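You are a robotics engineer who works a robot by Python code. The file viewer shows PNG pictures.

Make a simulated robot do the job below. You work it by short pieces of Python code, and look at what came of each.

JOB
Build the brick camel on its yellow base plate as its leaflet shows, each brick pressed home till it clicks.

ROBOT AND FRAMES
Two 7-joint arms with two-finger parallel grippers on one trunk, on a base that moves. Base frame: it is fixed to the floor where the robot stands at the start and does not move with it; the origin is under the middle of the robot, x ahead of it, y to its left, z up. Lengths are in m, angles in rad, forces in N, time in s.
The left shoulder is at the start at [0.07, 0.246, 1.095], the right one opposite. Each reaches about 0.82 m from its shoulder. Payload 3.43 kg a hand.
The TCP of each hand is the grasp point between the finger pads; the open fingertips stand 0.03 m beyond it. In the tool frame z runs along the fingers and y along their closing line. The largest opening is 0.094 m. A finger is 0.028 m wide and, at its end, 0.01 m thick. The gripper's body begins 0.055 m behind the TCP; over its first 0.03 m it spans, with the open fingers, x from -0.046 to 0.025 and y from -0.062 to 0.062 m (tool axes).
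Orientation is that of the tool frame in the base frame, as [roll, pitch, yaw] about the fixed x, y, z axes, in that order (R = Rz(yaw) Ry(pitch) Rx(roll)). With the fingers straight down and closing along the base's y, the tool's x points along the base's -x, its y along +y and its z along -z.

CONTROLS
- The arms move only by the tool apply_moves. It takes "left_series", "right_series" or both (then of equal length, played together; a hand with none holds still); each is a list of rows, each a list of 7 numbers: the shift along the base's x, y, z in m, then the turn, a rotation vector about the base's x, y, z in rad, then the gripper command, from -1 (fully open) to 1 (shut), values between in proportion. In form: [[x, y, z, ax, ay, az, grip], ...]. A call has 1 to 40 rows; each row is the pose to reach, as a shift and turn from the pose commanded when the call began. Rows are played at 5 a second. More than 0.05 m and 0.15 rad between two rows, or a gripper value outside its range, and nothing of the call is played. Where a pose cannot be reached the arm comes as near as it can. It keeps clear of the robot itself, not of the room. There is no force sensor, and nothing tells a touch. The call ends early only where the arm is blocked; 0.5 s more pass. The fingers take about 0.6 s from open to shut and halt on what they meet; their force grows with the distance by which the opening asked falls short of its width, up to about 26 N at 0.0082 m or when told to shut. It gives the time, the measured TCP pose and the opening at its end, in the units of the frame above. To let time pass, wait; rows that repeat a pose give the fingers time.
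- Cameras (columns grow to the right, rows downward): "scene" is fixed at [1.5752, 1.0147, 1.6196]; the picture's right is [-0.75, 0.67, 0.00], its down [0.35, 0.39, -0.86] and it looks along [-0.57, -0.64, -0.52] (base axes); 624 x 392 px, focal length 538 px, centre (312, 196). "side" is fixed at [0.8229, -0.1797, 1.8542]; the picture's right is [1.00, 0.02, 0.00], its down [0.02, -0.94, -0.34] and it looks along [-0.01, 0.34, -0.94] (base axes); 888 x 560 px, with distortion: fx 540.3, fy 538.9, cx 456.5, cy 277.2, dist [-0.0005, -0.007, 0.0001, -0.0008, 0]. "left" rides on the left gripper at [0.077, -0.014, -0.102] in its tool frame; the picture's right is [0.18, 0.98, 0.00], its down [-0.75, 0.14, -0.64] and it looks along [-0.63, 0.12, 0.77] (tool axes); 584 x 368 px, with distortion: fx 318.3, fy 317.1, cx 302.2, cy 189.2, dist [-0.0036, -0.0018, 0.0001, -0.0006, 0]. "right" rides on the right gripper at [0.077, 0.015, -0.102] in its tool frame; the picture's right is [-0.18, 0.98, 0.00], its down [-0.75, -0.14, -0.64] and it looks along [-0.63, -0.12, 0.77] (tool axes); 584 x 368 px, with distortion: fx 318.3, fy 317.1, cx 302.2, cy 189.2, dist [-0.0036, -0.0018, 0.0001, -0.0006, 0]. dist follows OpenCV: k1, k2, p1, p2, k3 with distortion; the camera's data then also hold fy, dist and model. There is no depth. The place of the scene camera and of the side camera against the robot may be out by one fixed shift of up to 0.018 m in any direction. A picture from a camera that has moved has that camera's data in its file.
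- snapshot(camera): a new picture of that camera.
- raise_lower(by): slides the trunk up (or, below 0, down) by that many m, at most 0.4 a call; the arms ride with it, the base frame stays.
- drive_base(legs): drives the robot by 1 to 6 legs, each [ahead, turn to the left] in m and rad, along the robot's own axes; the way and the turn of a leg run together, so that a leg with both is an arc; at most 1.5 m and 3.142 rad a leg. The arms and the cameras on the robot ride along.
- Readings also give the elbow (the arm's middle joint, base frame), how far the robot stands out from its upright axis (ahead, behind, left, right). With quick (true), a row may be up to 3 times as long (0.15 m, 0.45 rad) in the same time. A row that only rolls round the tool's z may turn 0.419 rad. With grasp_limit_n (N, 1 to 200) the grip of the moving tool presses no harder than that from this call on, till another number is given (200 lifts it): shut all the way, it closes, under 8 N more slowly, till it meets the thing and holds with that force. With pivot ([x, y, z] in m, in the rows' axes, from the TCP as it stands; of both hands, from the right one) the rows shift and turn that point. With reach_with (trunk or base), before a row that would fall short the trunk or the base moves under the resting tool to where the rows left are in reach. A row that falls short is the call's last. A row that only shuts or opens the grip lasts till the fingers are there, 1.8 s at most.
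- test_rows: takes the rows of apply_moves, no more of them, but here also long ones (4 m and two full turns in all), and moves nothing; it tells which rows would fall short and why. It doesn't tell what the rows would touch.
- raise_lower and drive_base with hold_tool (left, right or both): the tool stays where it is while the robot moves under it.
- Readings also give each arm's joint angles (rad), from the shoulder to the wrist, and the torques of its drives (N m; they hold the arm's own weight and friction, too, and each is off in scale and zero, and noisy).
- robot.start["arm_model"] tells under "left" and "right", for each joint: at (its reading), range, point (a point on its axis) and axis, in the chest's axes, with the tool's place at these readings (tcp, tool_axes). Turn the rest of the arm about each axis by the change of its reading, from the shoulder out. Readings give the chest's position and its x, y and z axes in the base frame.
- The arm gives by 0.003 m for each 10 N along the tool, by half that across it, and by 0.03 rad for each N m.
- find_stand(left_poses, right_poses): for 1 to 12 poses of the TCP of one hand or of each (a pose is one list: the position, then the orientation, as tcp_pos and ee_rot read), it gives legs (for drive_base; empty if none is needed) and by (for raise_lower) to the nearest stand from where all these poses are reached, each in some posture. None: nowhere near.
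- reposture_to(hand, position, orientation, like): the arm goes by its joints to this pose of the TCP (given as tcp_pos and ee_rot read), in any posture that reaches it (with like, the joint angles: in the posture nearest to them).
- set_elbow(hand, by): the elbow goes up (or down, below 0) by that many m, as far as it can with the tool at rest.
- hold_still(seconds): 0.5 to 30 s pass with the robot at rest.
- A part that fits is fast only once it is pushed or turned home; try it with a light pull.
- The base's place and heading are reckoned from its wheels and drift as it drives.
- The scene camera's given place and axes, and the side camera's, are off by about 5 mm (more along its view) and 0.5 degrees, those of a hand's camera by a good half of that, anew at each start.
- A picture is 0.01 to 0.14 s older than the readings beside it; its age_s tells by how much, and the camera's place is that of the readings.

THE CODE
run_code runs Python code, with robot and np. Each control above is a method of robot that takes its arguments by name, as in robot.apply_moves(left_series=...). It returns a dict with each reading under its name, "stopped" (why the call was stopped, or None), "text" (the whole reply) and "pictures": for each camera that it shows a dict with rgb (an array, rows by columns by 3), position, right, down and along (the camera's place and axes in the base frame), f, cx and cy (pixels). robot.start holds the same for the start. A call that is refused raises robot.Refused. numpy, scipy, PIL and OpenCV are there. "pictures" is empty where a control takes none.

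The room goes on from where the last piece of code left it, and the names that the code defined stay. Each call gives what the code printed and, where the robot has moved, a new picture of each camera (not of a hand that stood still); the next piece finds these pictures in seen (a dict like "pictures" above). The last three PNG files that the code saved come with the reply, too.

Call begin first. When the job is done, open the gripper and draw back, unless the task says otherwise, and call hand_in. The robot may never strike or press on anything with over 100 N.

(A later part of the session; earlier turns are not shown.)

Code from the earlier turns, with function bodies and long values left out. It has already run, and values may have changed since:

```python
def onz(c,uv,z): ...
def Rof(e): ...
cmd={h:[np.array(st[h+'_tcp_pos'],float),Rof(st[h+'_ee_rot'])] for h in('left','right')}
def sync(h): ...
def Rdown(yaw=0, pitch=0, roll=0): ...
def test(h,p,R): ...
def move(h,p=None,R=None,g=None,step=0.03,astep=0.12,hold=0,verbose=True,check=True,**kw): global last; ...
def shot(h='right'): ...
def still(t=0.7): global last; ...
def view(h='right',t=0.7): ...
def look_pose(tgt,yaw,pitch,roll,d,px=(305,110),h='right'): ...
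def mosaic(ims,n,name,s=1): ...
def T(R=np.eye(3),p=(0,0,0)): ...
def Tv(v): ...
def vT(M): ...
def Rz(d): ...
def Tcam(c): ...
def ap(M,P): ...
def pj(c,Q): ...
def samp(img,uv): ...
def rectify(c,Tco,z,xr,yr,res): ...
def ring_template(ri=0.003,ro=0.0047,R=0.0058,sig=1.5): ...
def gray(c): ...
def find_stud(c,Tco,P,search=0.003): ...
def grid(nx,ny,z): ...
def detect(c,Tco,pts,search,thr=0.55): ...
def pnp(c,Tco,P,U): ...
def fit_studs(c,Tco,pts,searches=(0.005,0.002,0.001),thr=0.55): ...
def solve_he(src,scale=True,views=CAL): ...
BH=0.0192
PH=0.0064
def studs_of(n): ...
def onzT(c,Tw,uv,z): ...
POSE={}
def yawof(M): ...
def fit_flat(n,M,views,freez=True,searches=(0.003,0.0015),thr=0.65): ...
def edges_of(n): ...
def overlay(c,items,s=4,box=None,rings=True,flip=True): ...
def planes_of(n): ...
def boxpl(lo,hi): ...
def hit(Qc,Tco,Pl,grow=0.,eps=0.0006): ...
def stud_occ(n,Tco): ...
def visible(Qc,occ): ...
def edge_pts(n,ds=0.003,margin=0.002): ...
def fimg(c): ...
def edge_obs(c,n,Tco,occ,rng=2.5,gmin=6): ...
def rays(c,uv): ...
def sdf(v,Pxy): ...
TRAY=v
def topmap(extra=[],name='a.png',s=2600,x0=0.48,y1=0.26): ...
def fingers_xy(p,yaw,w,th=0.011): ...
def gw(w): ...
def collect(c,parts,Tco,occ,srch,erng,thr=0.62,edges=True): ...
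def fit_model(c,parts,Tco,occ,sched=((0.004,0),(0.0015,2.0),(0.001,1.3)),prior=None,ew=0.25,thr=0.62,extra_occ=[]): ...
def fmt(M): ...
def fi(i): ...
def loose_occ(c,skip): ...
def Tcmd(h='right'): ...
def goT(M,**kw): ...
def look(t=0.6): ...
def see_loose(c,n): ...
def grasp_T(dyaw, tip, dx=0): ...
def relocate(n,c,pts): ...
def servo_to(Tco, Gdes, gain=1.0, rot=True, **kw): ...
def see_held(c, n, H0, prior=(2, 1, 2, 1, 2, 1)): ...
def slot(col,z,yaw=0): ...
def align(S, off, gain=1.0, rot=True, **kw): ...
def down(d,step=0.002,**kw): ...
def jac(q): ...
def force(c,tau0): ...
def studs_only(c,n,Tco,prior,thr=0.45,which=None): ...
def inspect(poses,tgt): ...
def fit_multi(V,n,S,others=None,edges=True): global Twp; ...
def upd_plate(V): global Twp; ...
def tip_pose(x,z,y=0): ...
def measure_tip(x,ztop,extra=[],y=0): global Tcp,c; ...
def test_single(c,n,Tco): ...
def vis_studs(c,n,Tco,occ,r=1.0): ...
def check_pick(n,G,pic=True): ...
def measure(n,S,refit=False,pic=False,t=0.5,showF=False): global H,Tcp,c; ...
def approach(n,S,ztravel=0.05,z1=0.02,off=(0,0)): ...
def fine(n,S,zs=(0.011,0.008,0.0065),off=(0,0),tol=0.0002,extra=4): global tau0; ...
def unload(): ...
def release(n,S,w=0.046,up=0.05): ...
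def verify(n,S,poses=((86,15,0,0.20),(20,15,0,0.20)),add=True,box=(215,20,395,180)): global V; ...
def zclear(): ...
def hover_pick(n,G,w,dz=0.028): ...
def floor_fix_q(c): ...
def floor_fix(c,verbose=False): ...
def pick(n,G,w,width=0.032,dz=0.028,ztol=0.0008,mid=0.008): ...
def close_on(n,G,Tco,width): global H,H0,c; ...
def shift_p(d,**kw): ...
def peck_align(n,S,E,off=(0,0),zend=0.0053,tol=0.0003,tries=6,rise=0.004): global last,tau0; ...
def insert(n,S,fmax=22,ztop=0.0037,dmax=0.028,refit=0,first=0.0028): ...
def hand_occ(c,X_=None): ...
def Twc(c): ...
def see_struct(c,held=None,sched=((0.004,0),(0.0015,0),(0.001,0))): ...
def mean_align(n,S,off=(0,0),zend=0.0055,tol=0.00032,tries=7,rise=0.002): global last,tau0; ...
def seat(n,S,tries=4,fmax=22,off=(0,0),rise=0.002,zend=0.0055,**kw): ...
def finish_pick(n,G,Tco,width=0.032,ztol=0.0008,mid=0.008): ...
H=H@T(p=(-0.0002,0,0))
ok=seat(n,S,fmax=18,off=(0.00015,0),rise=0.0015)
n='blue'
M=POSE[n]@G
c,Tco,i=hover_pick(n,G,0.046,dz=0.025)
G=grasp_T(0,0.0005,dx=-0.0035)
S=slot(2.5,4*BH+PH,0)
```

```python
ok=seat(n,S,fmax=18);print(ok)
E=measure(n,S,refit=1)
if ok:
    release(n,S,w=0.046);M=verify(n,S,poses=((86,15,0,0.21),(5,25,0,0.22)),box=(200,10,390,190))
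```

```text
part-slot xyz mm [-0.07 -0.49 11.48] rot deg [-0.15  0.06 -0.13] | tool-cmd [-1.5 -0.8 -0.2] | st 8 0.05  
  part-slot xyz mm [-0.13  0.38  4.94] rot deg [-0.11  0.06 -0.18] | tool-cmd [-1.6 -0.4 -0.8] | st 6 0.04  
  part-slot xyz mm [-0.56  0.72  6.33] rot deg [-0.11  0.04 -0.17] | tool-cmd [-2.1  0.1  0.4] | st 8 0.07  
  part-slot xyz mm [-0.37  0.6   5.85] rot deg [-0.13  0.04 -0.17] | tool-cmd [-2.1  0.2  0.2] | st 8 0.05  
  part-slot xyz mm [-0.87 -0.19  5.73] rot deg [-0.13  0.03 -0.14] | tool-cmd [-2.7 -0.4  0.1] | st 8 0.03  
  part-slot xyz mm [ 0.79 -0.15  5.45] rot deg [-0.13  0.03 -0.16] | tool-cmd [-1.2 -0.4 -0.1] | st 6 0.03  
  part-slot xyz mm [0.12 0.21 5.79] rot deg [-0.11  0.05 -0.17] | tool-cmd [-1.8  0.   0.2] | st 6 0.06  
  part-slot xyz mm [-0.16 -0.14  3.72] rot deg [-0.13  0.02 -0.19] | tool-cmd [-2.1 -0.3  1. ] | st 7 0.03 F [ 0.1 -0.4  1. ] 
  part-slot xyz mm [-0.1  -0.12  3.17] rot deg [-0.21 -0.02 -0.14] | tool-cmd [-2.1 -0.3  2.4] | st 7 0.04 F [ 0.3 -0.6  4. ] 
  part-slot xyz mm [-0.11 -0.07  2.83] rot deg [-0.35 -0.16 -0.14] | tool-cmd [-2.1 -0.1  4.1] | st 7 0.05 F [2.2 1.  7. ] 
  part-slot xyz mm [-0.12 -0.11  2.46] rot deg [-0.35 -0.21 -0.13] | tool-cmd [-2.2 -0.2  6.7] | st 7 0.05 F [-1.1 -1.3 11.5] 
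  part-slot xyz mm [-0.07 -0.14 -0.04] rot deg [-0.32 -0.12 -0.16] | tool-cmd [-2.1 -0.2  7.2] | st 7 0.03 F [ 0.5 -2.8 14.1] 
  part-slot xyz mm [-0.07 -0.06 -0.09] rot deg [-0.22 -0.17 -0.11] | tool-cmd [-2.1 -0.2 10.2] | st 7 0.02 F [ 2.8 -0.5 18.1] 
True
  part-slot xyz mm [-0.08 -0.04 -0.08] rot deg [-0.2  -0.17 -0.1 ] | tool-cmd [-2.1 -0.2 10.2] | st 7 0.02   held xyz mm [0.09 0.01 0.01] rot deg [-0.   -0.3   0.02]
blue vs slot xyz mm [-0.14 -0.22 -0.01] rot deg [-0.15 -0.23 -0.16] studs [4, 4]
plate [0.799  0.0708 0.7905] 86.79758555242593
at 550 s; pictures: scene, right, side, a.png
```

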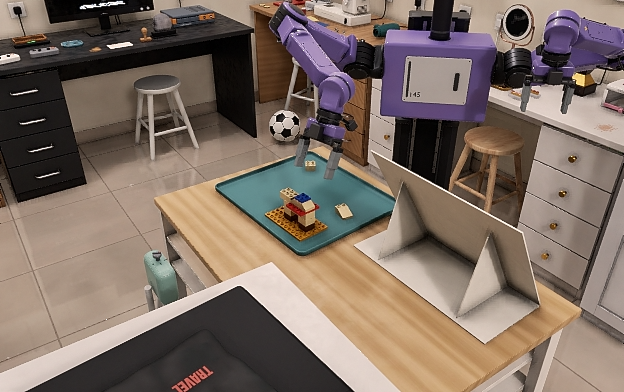

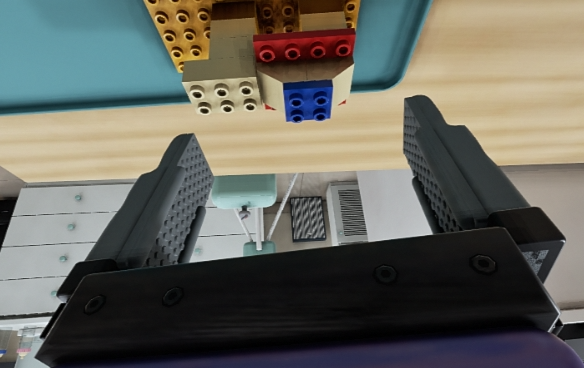

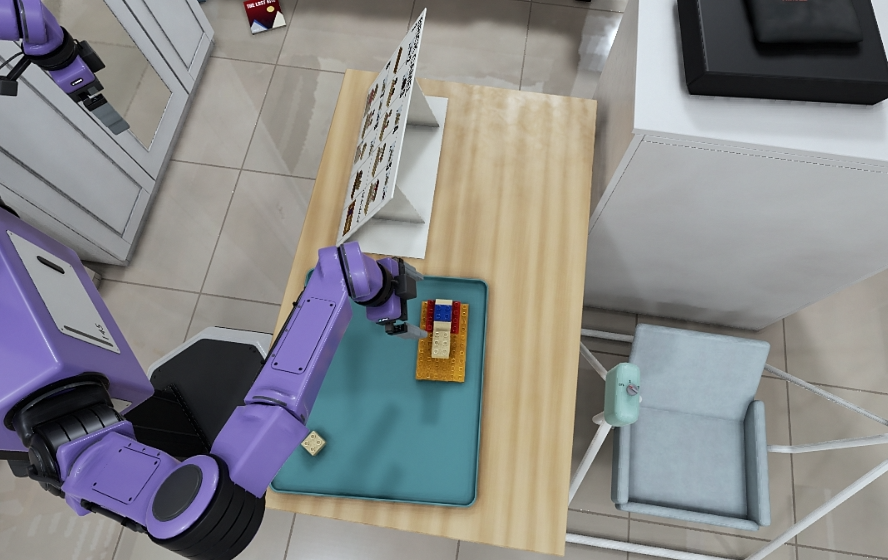

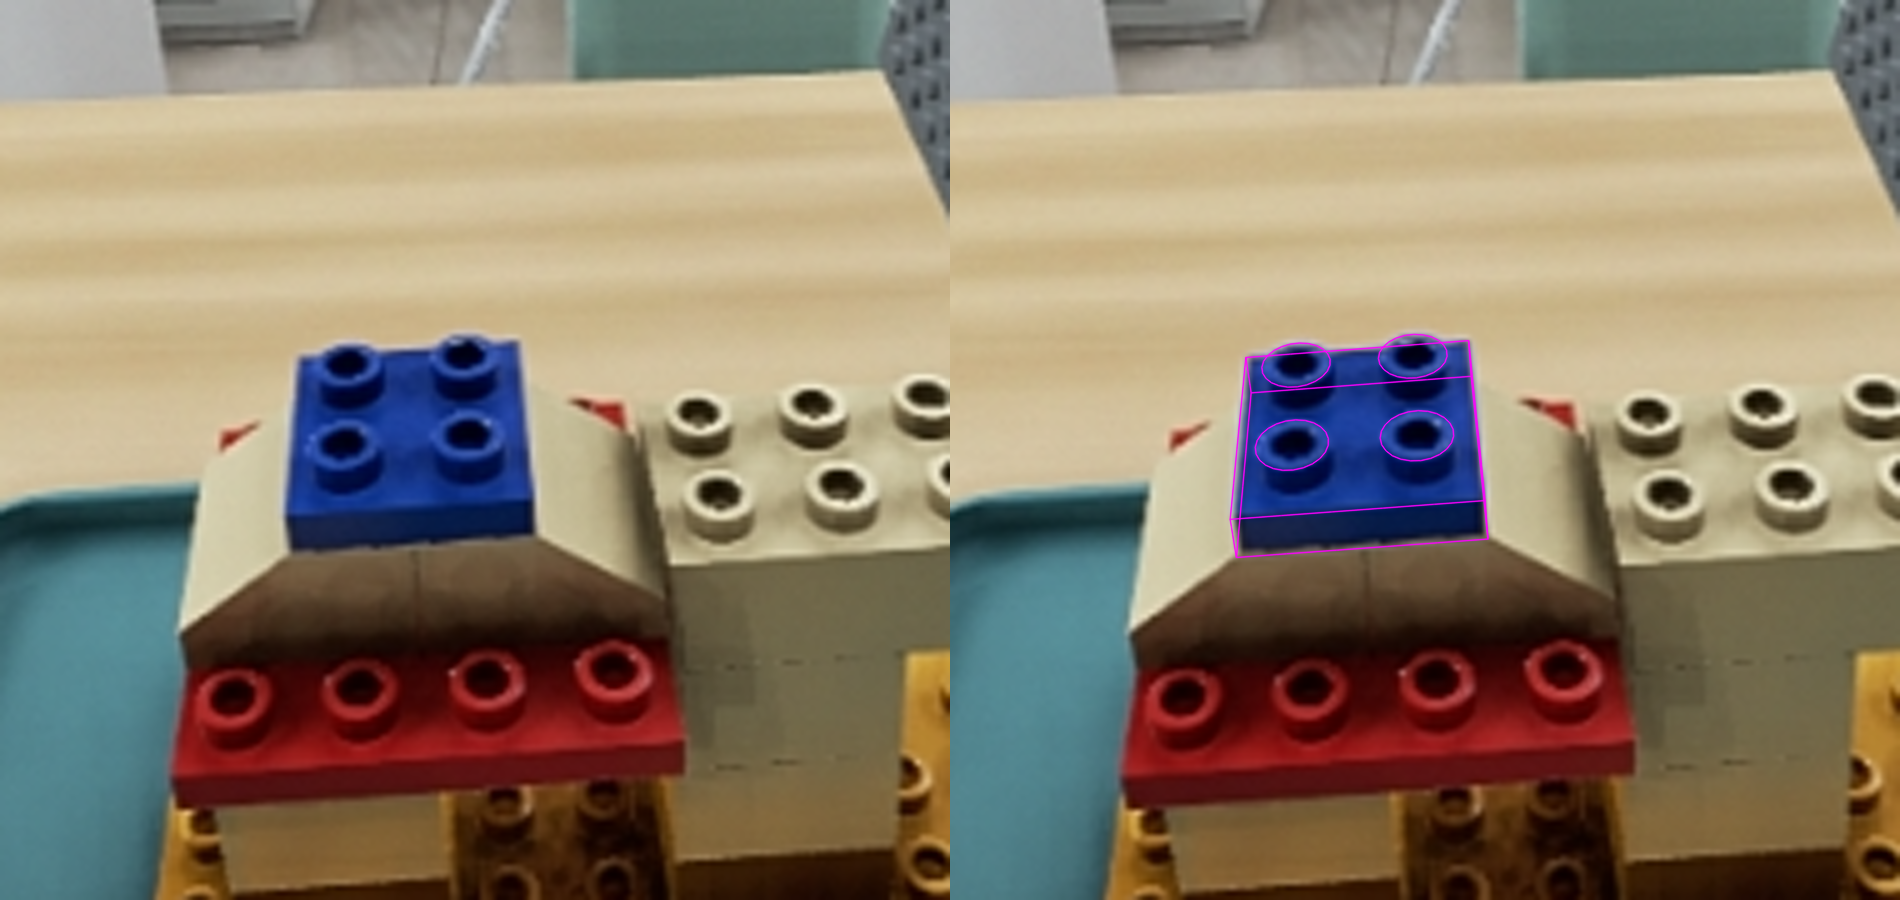

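```python
n='tanC';G=grasp_T(0,0.008,dx=0.003)
pick(n,G,0.048)
S=slot(6.5,4*BH,0)
E=approach(n,S,ztravel=0.055,z1=0.02);align(S,(0,0,0.011),step=0.005);E=measure(n,S,refit=1,pic='b.png')
```

```text
Traceback (most recent call last):
  File "code41", line 16, in pick
    c,Tco,i=hover_pick(n,G,w,dz)
            ~~~~~~~~~~^^^^^^^^^^
  File "code41", line 8, in hover_pick
    goT(T(p=(0,0,zt-tgt[2,3]))@tgt,g=gw(w),astep=0.14,verbose=False)
    ~~~^^^^^^^^^^^^^^^^^^^^^^^^^^^^^^^^^^^^^^^^^^^^^^^^^^^^^^^^^^^^^
  File "code22", line 46, in goT
    def goT(M,**kw): return move('right',M[:3,3],M[:3,:3],**kw)
                            ~~~~^^^^^^^^^^^^^^^^^^^^^^^^^^^^^^^
  File "code10", line 12, in move
    if 'every row is in reach' not in t: raise RuntimeError(t)
                                         ^^^^^^^^^^^^^^^^^^^^^
RuntimeError: right hand would fall short: row 10 (row 10: joint 4 at its end (1 is at the shoulder); short by 0.007 m and 0.017 rad; the last pose is in reach with the trunk moved by -0.05 m; with reach_with the robot looks for a place from which the rows are in reach)
at 550 s; pictures: scene, side
```

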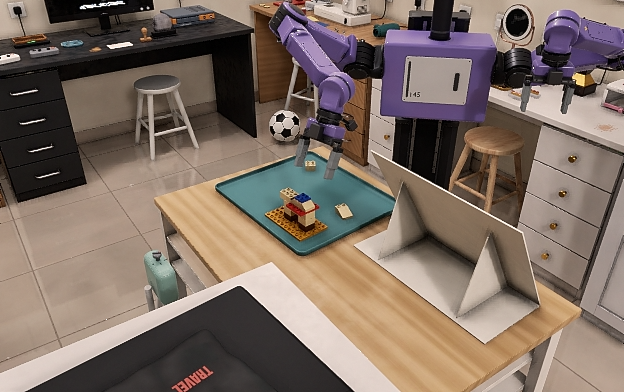

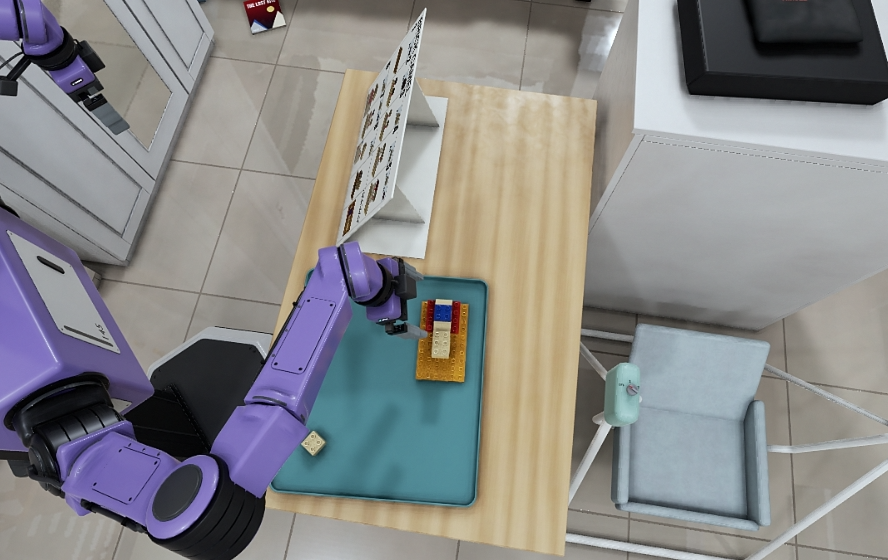

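```python
last=robot.raise_lower(by=0.12);print(last['stopped'],last['chest position']);sync('right');sync('left')
move('right',[0.66,-0.06,0.99],Rdown(45))
tgt=POSE[n]@G
print(test('right',tgt[:3,3]+[0,0,0.06],tgt[:3,:3]))
move('right',[0.63,-0.09,0.89],Rdown(48))
goT(T(p=(0,0,0.06))@tgt,g=gw(0.048))
goT(T(p=(0,0,0.028))@tgt,step=0.02)
c,Tco,i=check_pick(n,G);print(last['right_joint angles'])
```

```text
None [0.1166, 0.0007, 1.2043]
right t 553.8 pos [ 0.6589 -0.0582  0.9881] err mm [-1.1  1.8 -1.9] rot err deg [ 0.31 -0.26  0.01] w 0.0942
every row is in reach
right t 555.1 pos [ 0.63   -0.0892  0.8888] err mm [ 0.   0.8 -1.2] rot err deg [ 0.06 -0.1  -0.24] w 0.0942
right t 556.1 pos [ 0.5644 -0.1246  0.883 ] err mm [-0.3  1.   0.9] rot err deg [ 0.15 -0.18 -0.25] w 0.0479
right t 556.9 pos [ 0.566  -0.124   0.8497] err mm [ 1.3  1.6 -0.4] rot err deg [-0.06  0.1  -0.14] w 0.0479
   floor fix dz -0.17
   tanC moved xyz mm [-1.38  0.78  0.  ] rot deg [ 0.   -0.    0.31] scores [0.92 0.94 0.89 0.9 ] res 0.07
   tool vs grasp xyz mm [ 2.27 -1.69 26.59] rot deg [ 0.04  0.03 -0.58]
[2.255, 2.169, 0.429, 2.363, -1.656, -1.789, 0.808]
at 557 s; pictures: scene, right, left, side, a.png
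```

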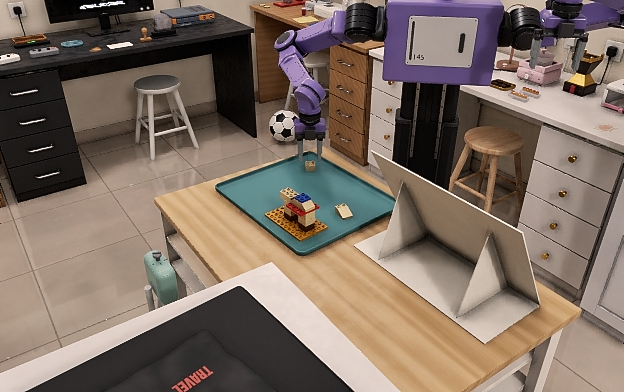

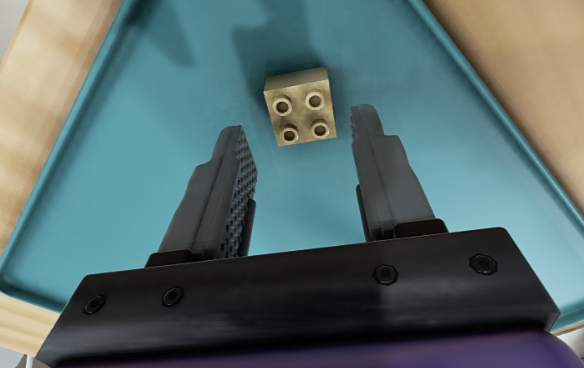

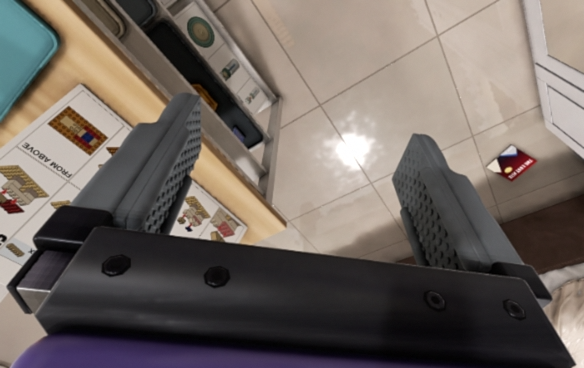

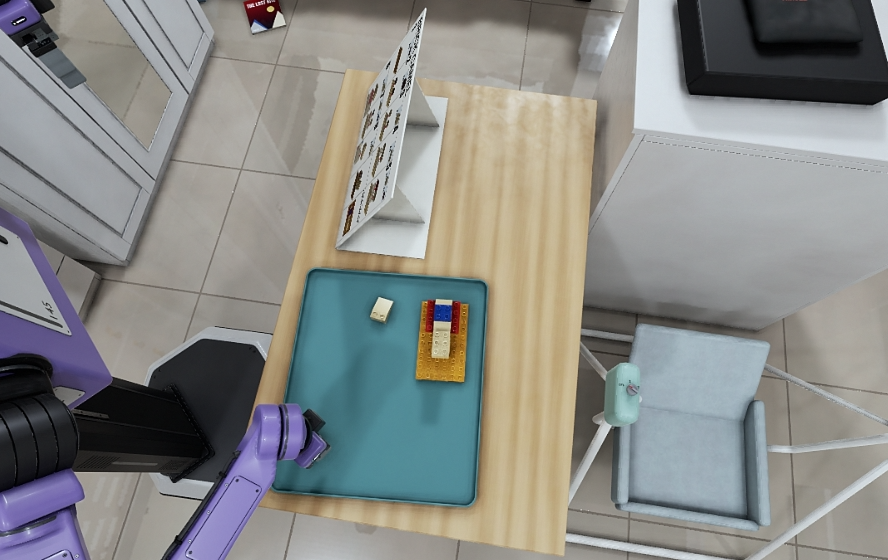

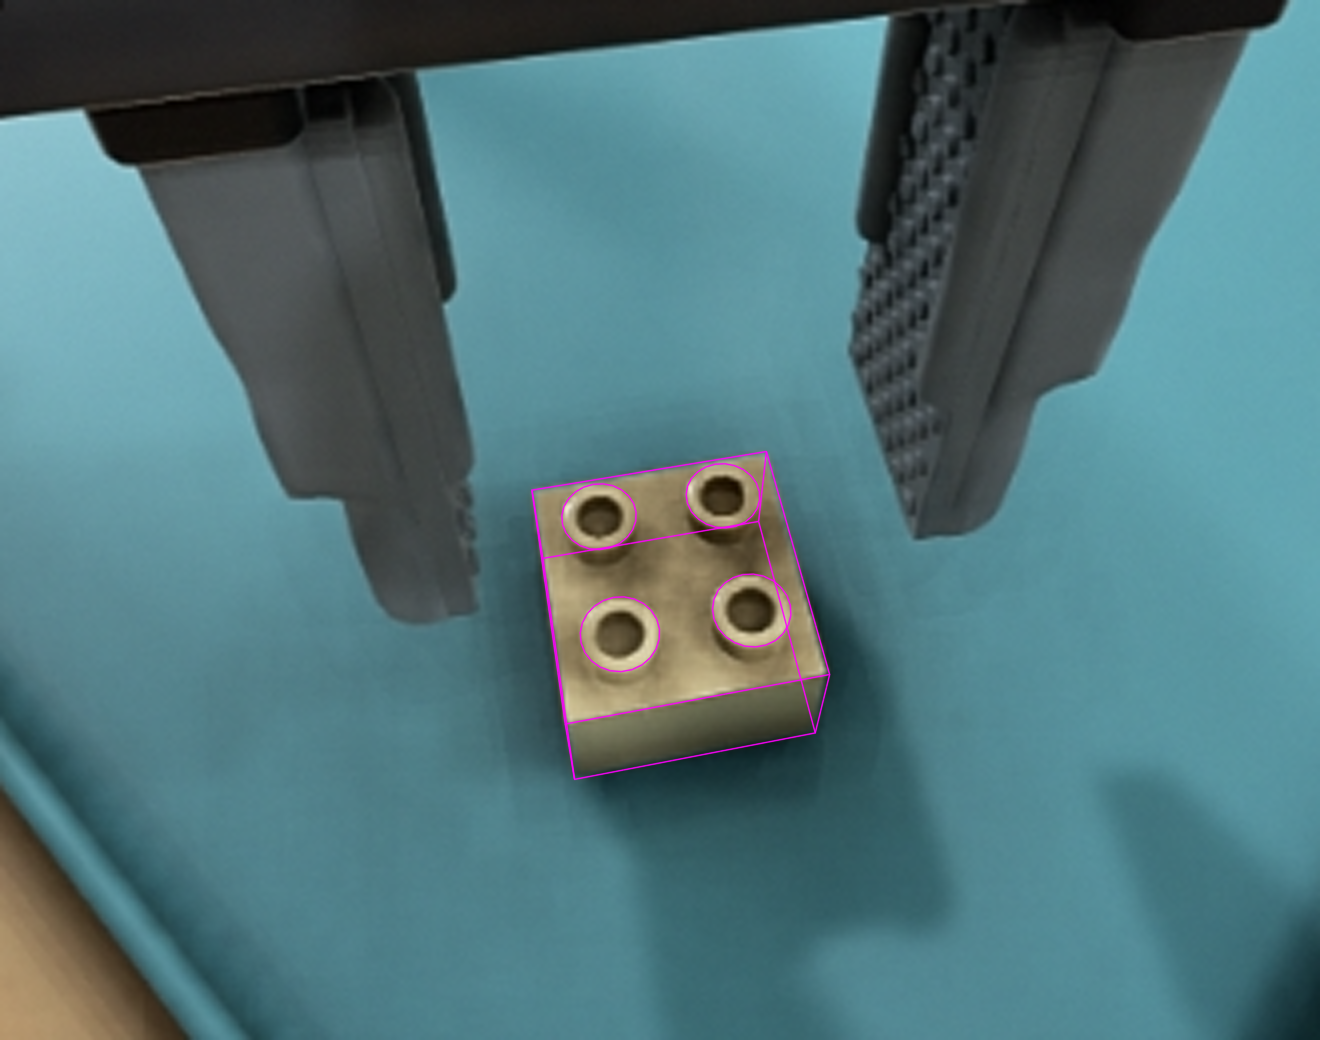

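```python
finish_pick(n,G,Tco)
move('right',[0.64,-0.08,0.90],verbose=False)
S=slot(6.5,4*BH,0)
E=approach(n,S,ztravel=0.055,z1=0.02);align(S,(0,0,0.011),step=0.005);E=measure(n,S,refit=1,pic='b.png')
```

```text
floor fix dz 0.11
   tanC moved xyz mm [ 0.05  0.85 -0.  ] rot deg [ 0.   -0.    0.06] scores [0.91 0.92 0.85 0.87] res 0.09
   tool vs grasp xyz mm [-0.52  0.31  8.2 ] rot deg [ 0.01  0.09 -0.02]
   floor fix dz -0.00
   tanC moved xyz mm [-0.05 -1.03 -0.  ] rot deg [ 0.   -0.   -0.21] scores [0.88 0.91 0.85 0.88] res 0.11
   tool vs grasp xyz mm [0.04 0.33 0.89] rot deg [0.01 0.01 0.09]
   floor fix dz 0.32
   tanC moved xyz mm [-1.69  0.12 -0.  ] rot deg [ 0.   -0.    0.12] scores [0.9  0.9  0.84 0.86] res 0.11
   tool vs grasp xyz mm [ 0.16 -0.73 -0.38] rot deg [-0.04  0.02 -0.02]
  closed w 0.0307 H xyz mm [-0.16  0.2   0.39] rot deg [ 0.   -0.02  0.  ] | seen xyz mm [0.32 0.38 0.38] rot deg [ 0.   -0.25  0.28] [0.76 0.68 0.76 0.76] res 0.19
  lifted w 0.0307 xyz mm [0.31 0.36 0.38] rot deg [ 0.   -0.22  0.21] [0.81 0.67 0.73 0.71] res 0.21
  part-slot xyz mm [ 0.24 -0.08 19.63] rot deg [-0.01 -0.06 -0.12] | tool-cmd [ 0.2 -0.1 -0.4] | st 20 0.04   held xyz mm [ 0.69  0.07 -0.27] rot deg [ 0.06 -0.59  0.02]
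  part-slot xyz mm [ 0.24 -0.42 10.58] rot deg [ 0.04 -0.07 -0.09] | tool-cmd [ 0.4 -0.5 -0.8] | st 20 0.05   held xyz mm [ 0.68  0.07 -0.28] rot deg [ 0.04 -0.57  0.05]
at 573 s; pictures: scene, right, side, a.png, b.png
```

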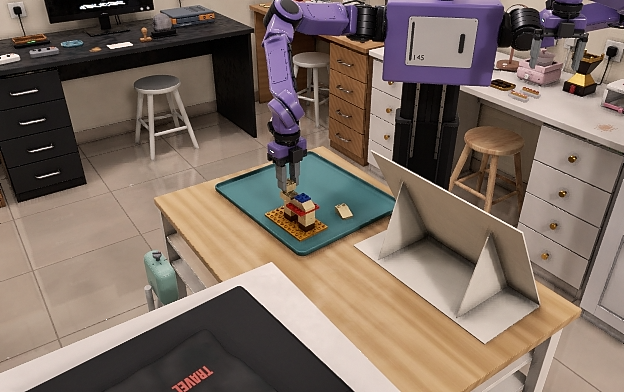

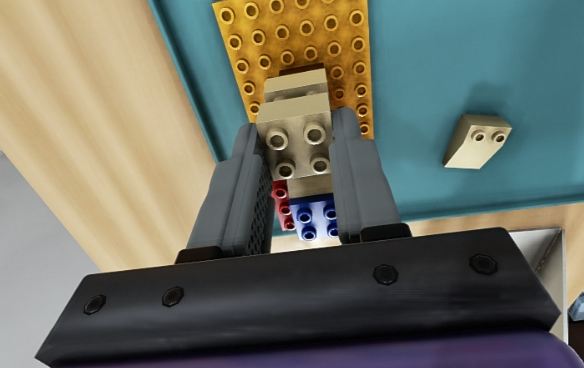

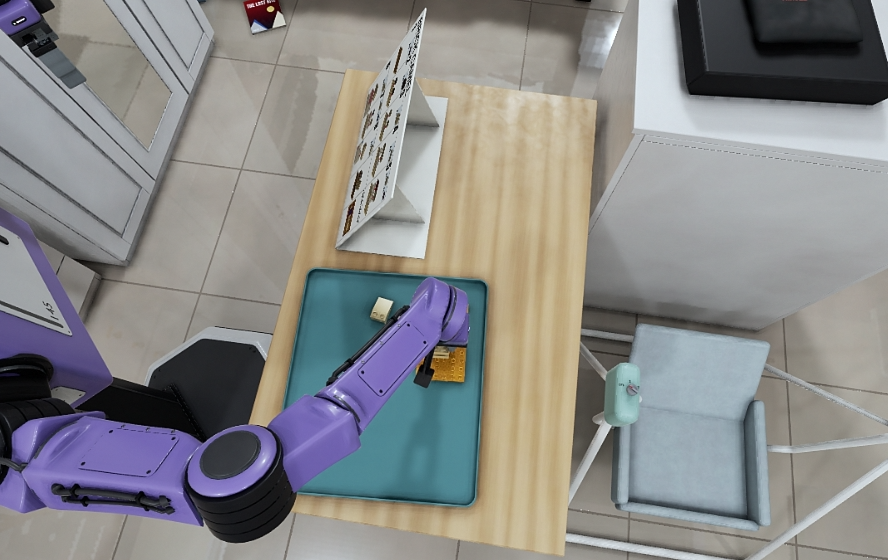

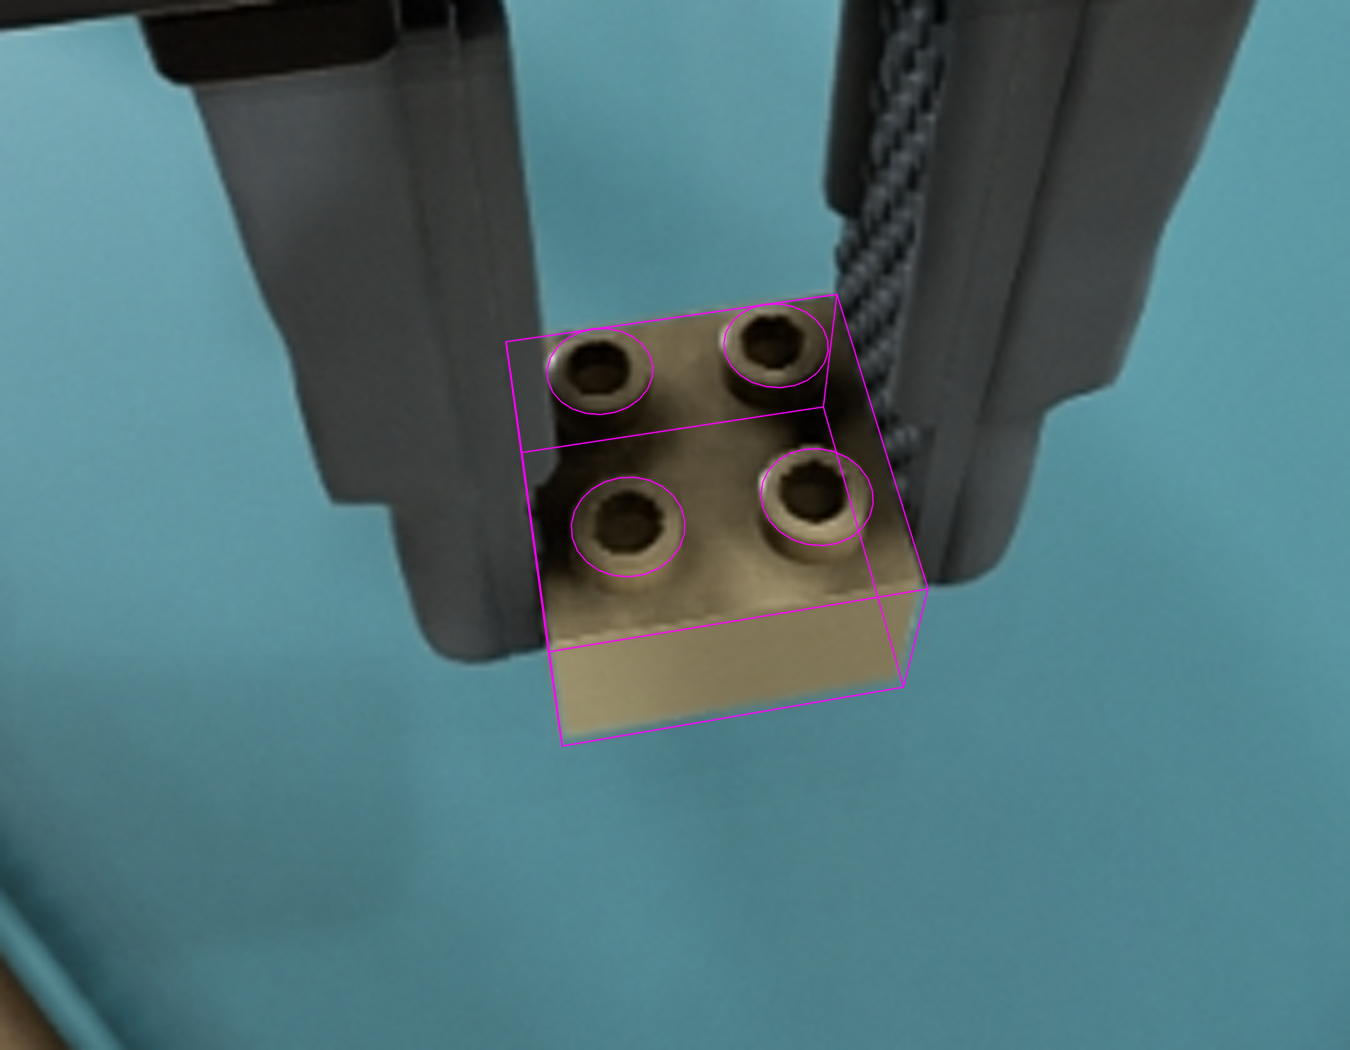

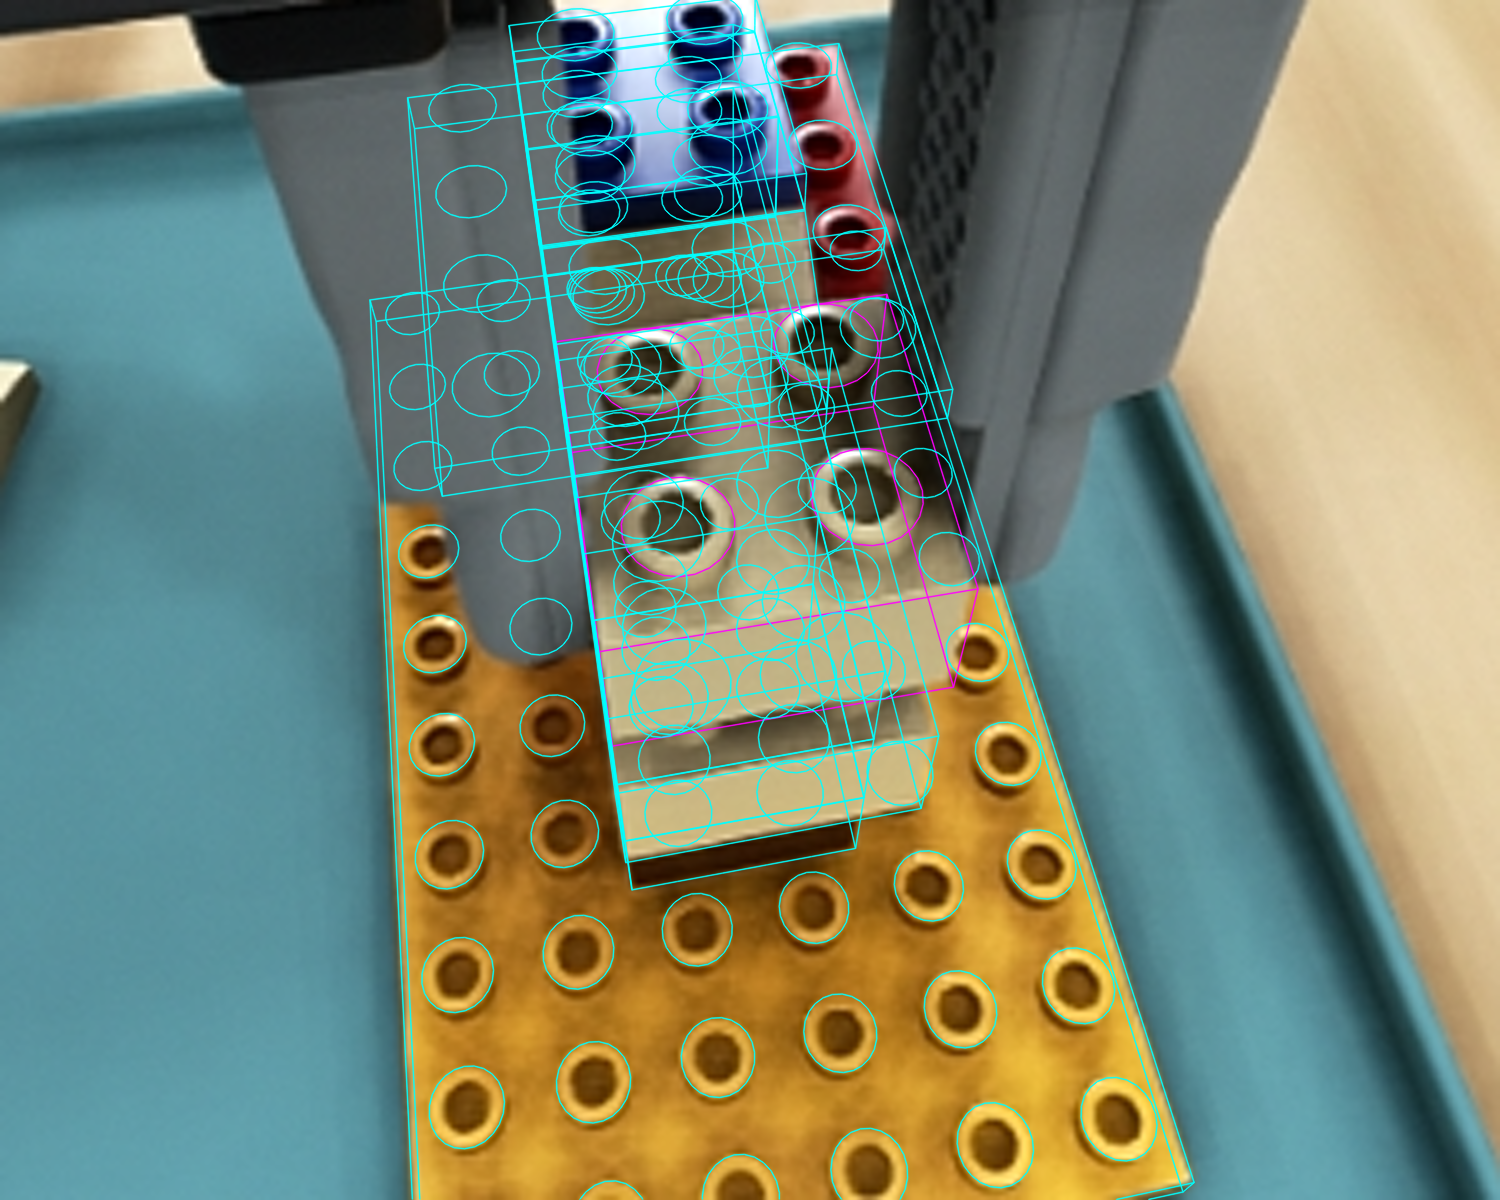

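```python
H=H@T(p=(0.00032,0.00005,0));H0=H.copy()
ok=seat(n,S,fmax=15);print(ok)
E=measure(n,S,refit=1)
if ok:
    release(n,S,w=0.046);M=verify(n,S,poses=((86,15,0,0.21),(5,25,0,0.22)),box=(220,10,410,190))
```

```text
part-slot xyz mm [ 0.53 -0.37 10.63] rot deg [ 0.   -0.08 -0.1 ] | tool-cmd [ 0.4 -0.5 -0.7] | st 20 0.05  
  part-slot xyz mm [-0.22  0.44  6.18] rot deg [-0.05 -0.2  -0.09] | tool-cmd [ 0.1 -0.  -0.1] | st 20 0.06  
  part-slot xyz mm [-0.65 -0.44  6.12] rot deg [-0.05 -0.2  -0.12] | tool-cmd [-0.5 -0.7  0.2] | st 20 0.05  
  part-slot xyz mm [-0.41 -0.64  5.61] rot deg [-0.03 -0.15 -0.11] | tool-cmd [-0.4 -1.  -0.1] | st 20 0.04  
  part-slot xyz mm [ 0.11 -0.47  5.17] rot deg [-0.03 -0.16 -0.11] | tool-cmd [-0.  -1.  -0.5] | st 20 0.05  
  part-slot xyz mm [0.5  0.47 5.03] rot deg [-0.06 -0.16 -0.12] | tool-cmd [ 0.4 -0.2 -0.7] | st 19 0.04  
  part-slot xyz mm [-0.01 -0.29  5.44] rot deg [-0.05 -0.22 -0.12] | tool-cmd [-0.1 -0.9 -0.3] | st 20 0.04  
  part-slot xyz mm [-0.19  0.23  3.54] rot deg [-0.1  -0.17 -0.15] | tool-cmd [-0.3 -0.3  0.6] | st 19 0.04 F [-0.5 -1.   3.5] 
  part-slot xyz mm [-0.19  0.18  3.26] rot deg [-0.14 -0.17 -0.14] | tool-cmd [-0.3 -0.4  2.3] | st 19 0.05 F [-0.  -0.9  6. ] 
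  part-slot xyz mm [-0.17  0.08  2.91] rot deg [-0.21 -0.07 -0.15] | tool-cmd [-0.2 -0.4  4. ] | st 19 0.05 F [ 0.  -1.8  9.4] 
  part-slot xyz mm [-0.18  0.12  0.27] rot deg [-0.2  -0.08 -0.13] | tool-cmd [-0.2 -0.4  4.3] | st 19 0.04 F [ 0.1 -1.3  8.9] 
  part-slot xyz mm [-0.18  0.11  0.23] rot deg [-0.21 -0.19 -0.12] | tool-cmd [-0.3 -0.4  7.3] | st 19 0.04 F [ 0.3 -1.8 13.5] 
  part-slot xyz mm [-0.24  0.26  0.11] rot deg [-0.38 -0.46 -0.15] | tool-cmd [-0.5 -0.1 10.2] | st 19 0.04 F [ 1.5 -2.  19.1] 
True
  part-slot xyz mm [-0.26  0.27  0.12] rot deg [-0.39 -0.48 -0.15] | tool-cmd [-0.5 -0.1 10.2] | st 19 0.04   held xyz mm [ 0.45  0.04 -0.23] rot deg [ 0.08 -0.78 -0.04]
tanC vs slot xyz mm [ 0.1  -0.33 -0.32] rot deg [-0.03 -0.2  -0.1 ] studs [4, 4]
plate [0.7997 0.0705 0.7905] 86.86891790416466
at 598 s; pictures: scene, right, side, a.png
```

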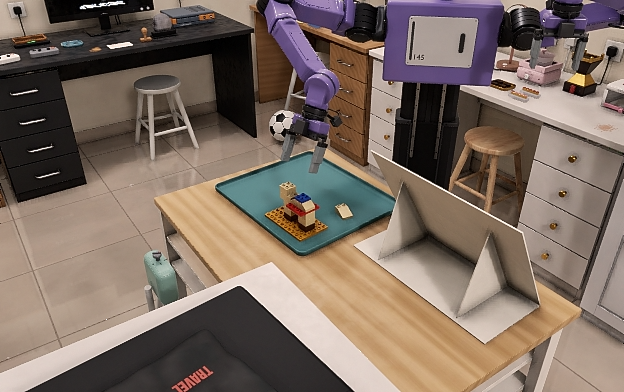

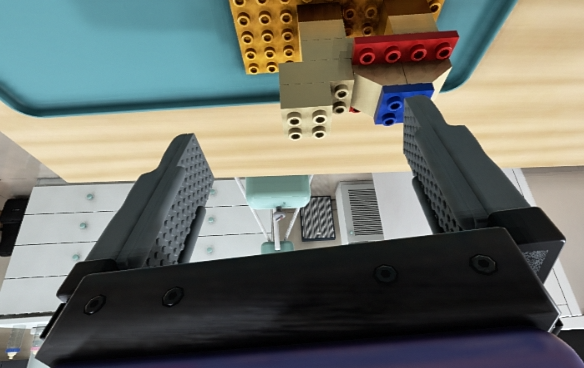

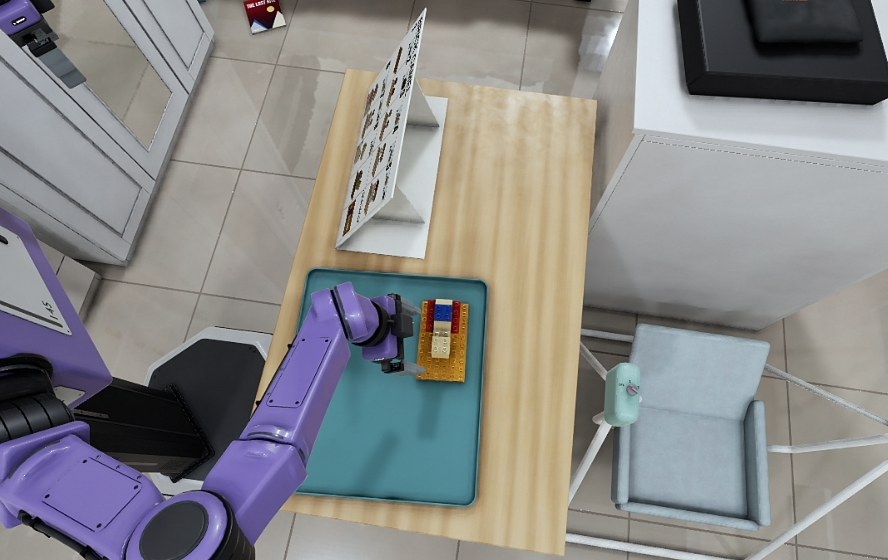

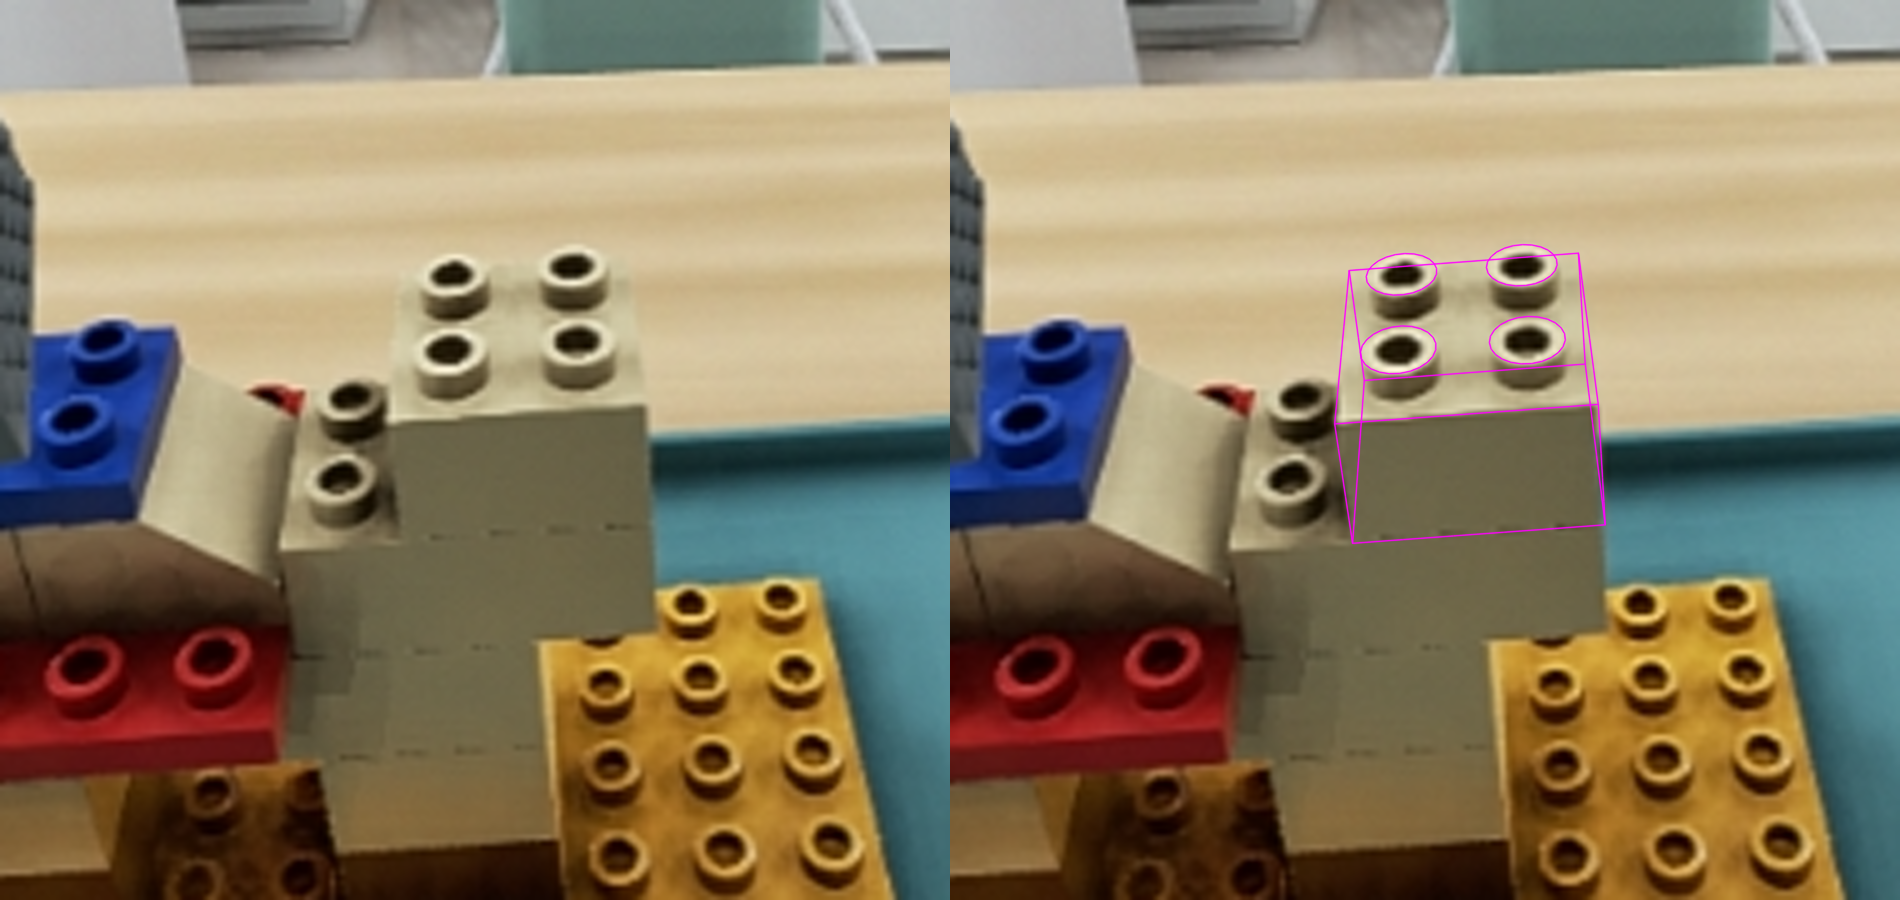

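```python
n='slope3';G=grasp_T(180,0.0075,dx=0.010)
tgt=POSE[n]@G;print(tgt[:3,3])
move('right',cmd['right'][0]+[-0.01,0,0.03],verbose=False)
move('right',[0.665,0.0,0.98],Rdown(80),g=gw(0.048))
move('right',[0.665,0.0,0.98],Rdown(170));print(last['right_joint angles'])
move('right',[0.665,0.02,0.97],Rdown(252.7));print(last['right_joint angles'],last['right_elbow'])
print(test('right',tgt[:3,3]+[0,0,0.08],tgt[:3,:3]));print(test('right',tgt[:3,3],tgt[:3,:3]))
```

```text
[0.6724 0.1245 0.8216]
right t 602.1 pos [ 0.6656 -0.0001  0.9806] err mm [ 0.6 -0.1  0.6] rot err deg [ 0.11 -0.35  0.13] w 0.0476
right t 605.3 pos [ 0.6656 -0.0001  0.9792] err mm [ 0.6 -0.1 -0.8] rot err deg [-0.    0.18 -0.2 ] w 0.0476
[2.232, 1.281, 0.742, 2.049, -1.026, -1.581, -1.154]
right t 608.4 pos [0.664  0.0214 0.9712] err mm [-1.   1.4  1.2] rot err deg [-0.21  0.28 -0.11] w 0.0476
[2.047, 1.229, 0.904, 2.007, -1.052, -1.566, -2.567] [0.5753, -0.2884, 1.2467]
every row is in reach
every row is in reach
at 608 s; pictures: scene, right, side
```

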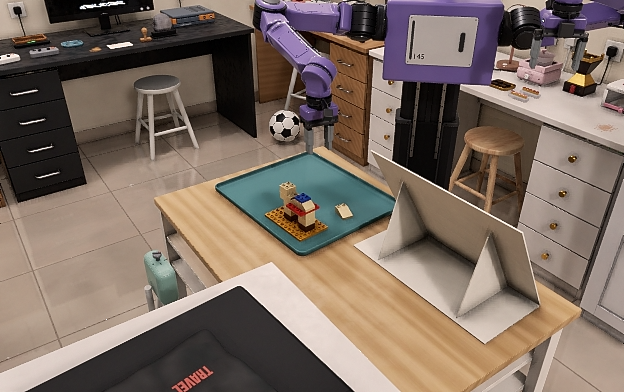

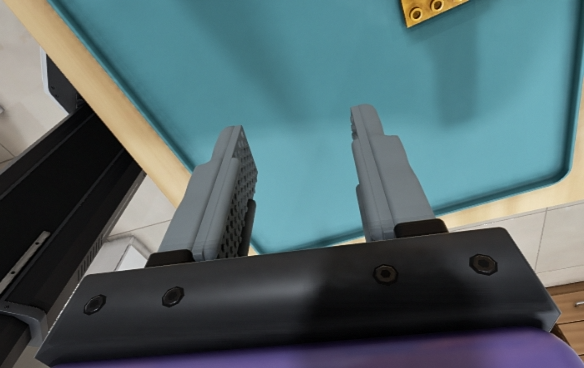

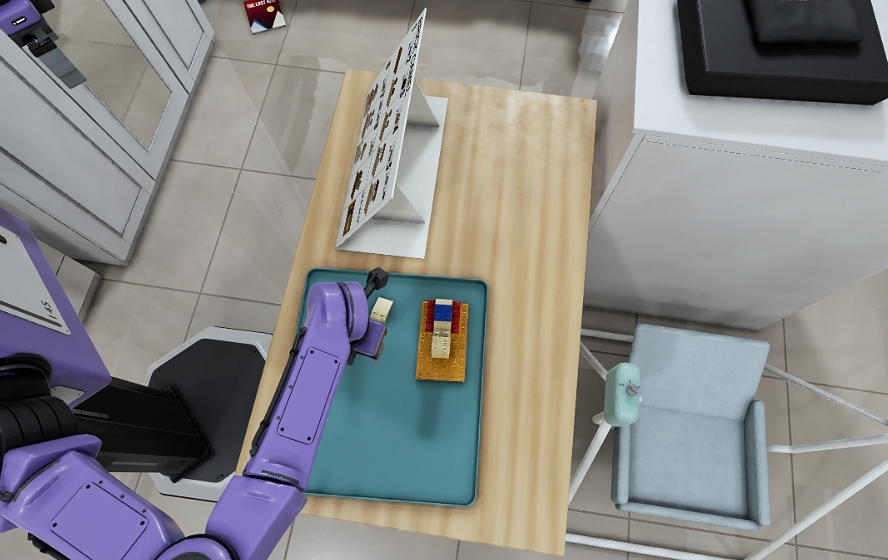

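```python
sdv=seen['side']
print('camera tip',onz(sdv,(379,268),1.09),onz(sdv,(379,268),1.07),'tcp',cmd['right'][0])
print('leaflet edge',onz(sdv,(393,198),1.053),onz(sdv,(336,247),0.79))
move('right',[0.668,0.06,0.875],tgt[:3,:3])
goT(T(p=(0,0,0.05))@tgt,step=0.015)
goT(T(p=(0,0,0.028))@tgt,step=0.015)
c,Tco,i=check_pick(n,G);print(last['right_joint angles'])
```

```text
camera tip [0.6993 0.1137 1.09  ] [0.6961 0.1214 1.07  ] tcp [0.665 0.02  0.97 ]
leaflet edge [0.708  0.2538 1.053 ] [0.5555 0.2753 0.79  ]
right t 609.8 pos [0.6665 0.0606 0.8768] err mm [-1.5  0.6  1.8] rot err deg [-0.14  0.14 -0.13] w 0.0476
right t 611.3 pos [0.6721 0.1264 0.8716] err mm [-0.3  1.9  0. ] rot err deg [-0.25  0.17 -0.13] w 0.0476
right t 612.2 pos [0.6721 0.125  0.8498] err mm [-0.3  0.5  0.2] rot err deg [-0.1   0.25 -0.25] w 0.0476
   floor fix dz 0.65
   slope3 moved xyz mm [ 0.59 -0.29  0.  ] rot deg [0.   0.   0.72] scores [0.92 0.88] res 0.02
   tool vs grasp xyz mm [-1.59 -0.54 27.4 ] rot deg [ 0.1   0.02 -0.72]
[1.721, 0.752, 0.906, 1.621, -1.147, -1.18, -2.623]
at 613 s; pictures: scene, right, side, a.png
```

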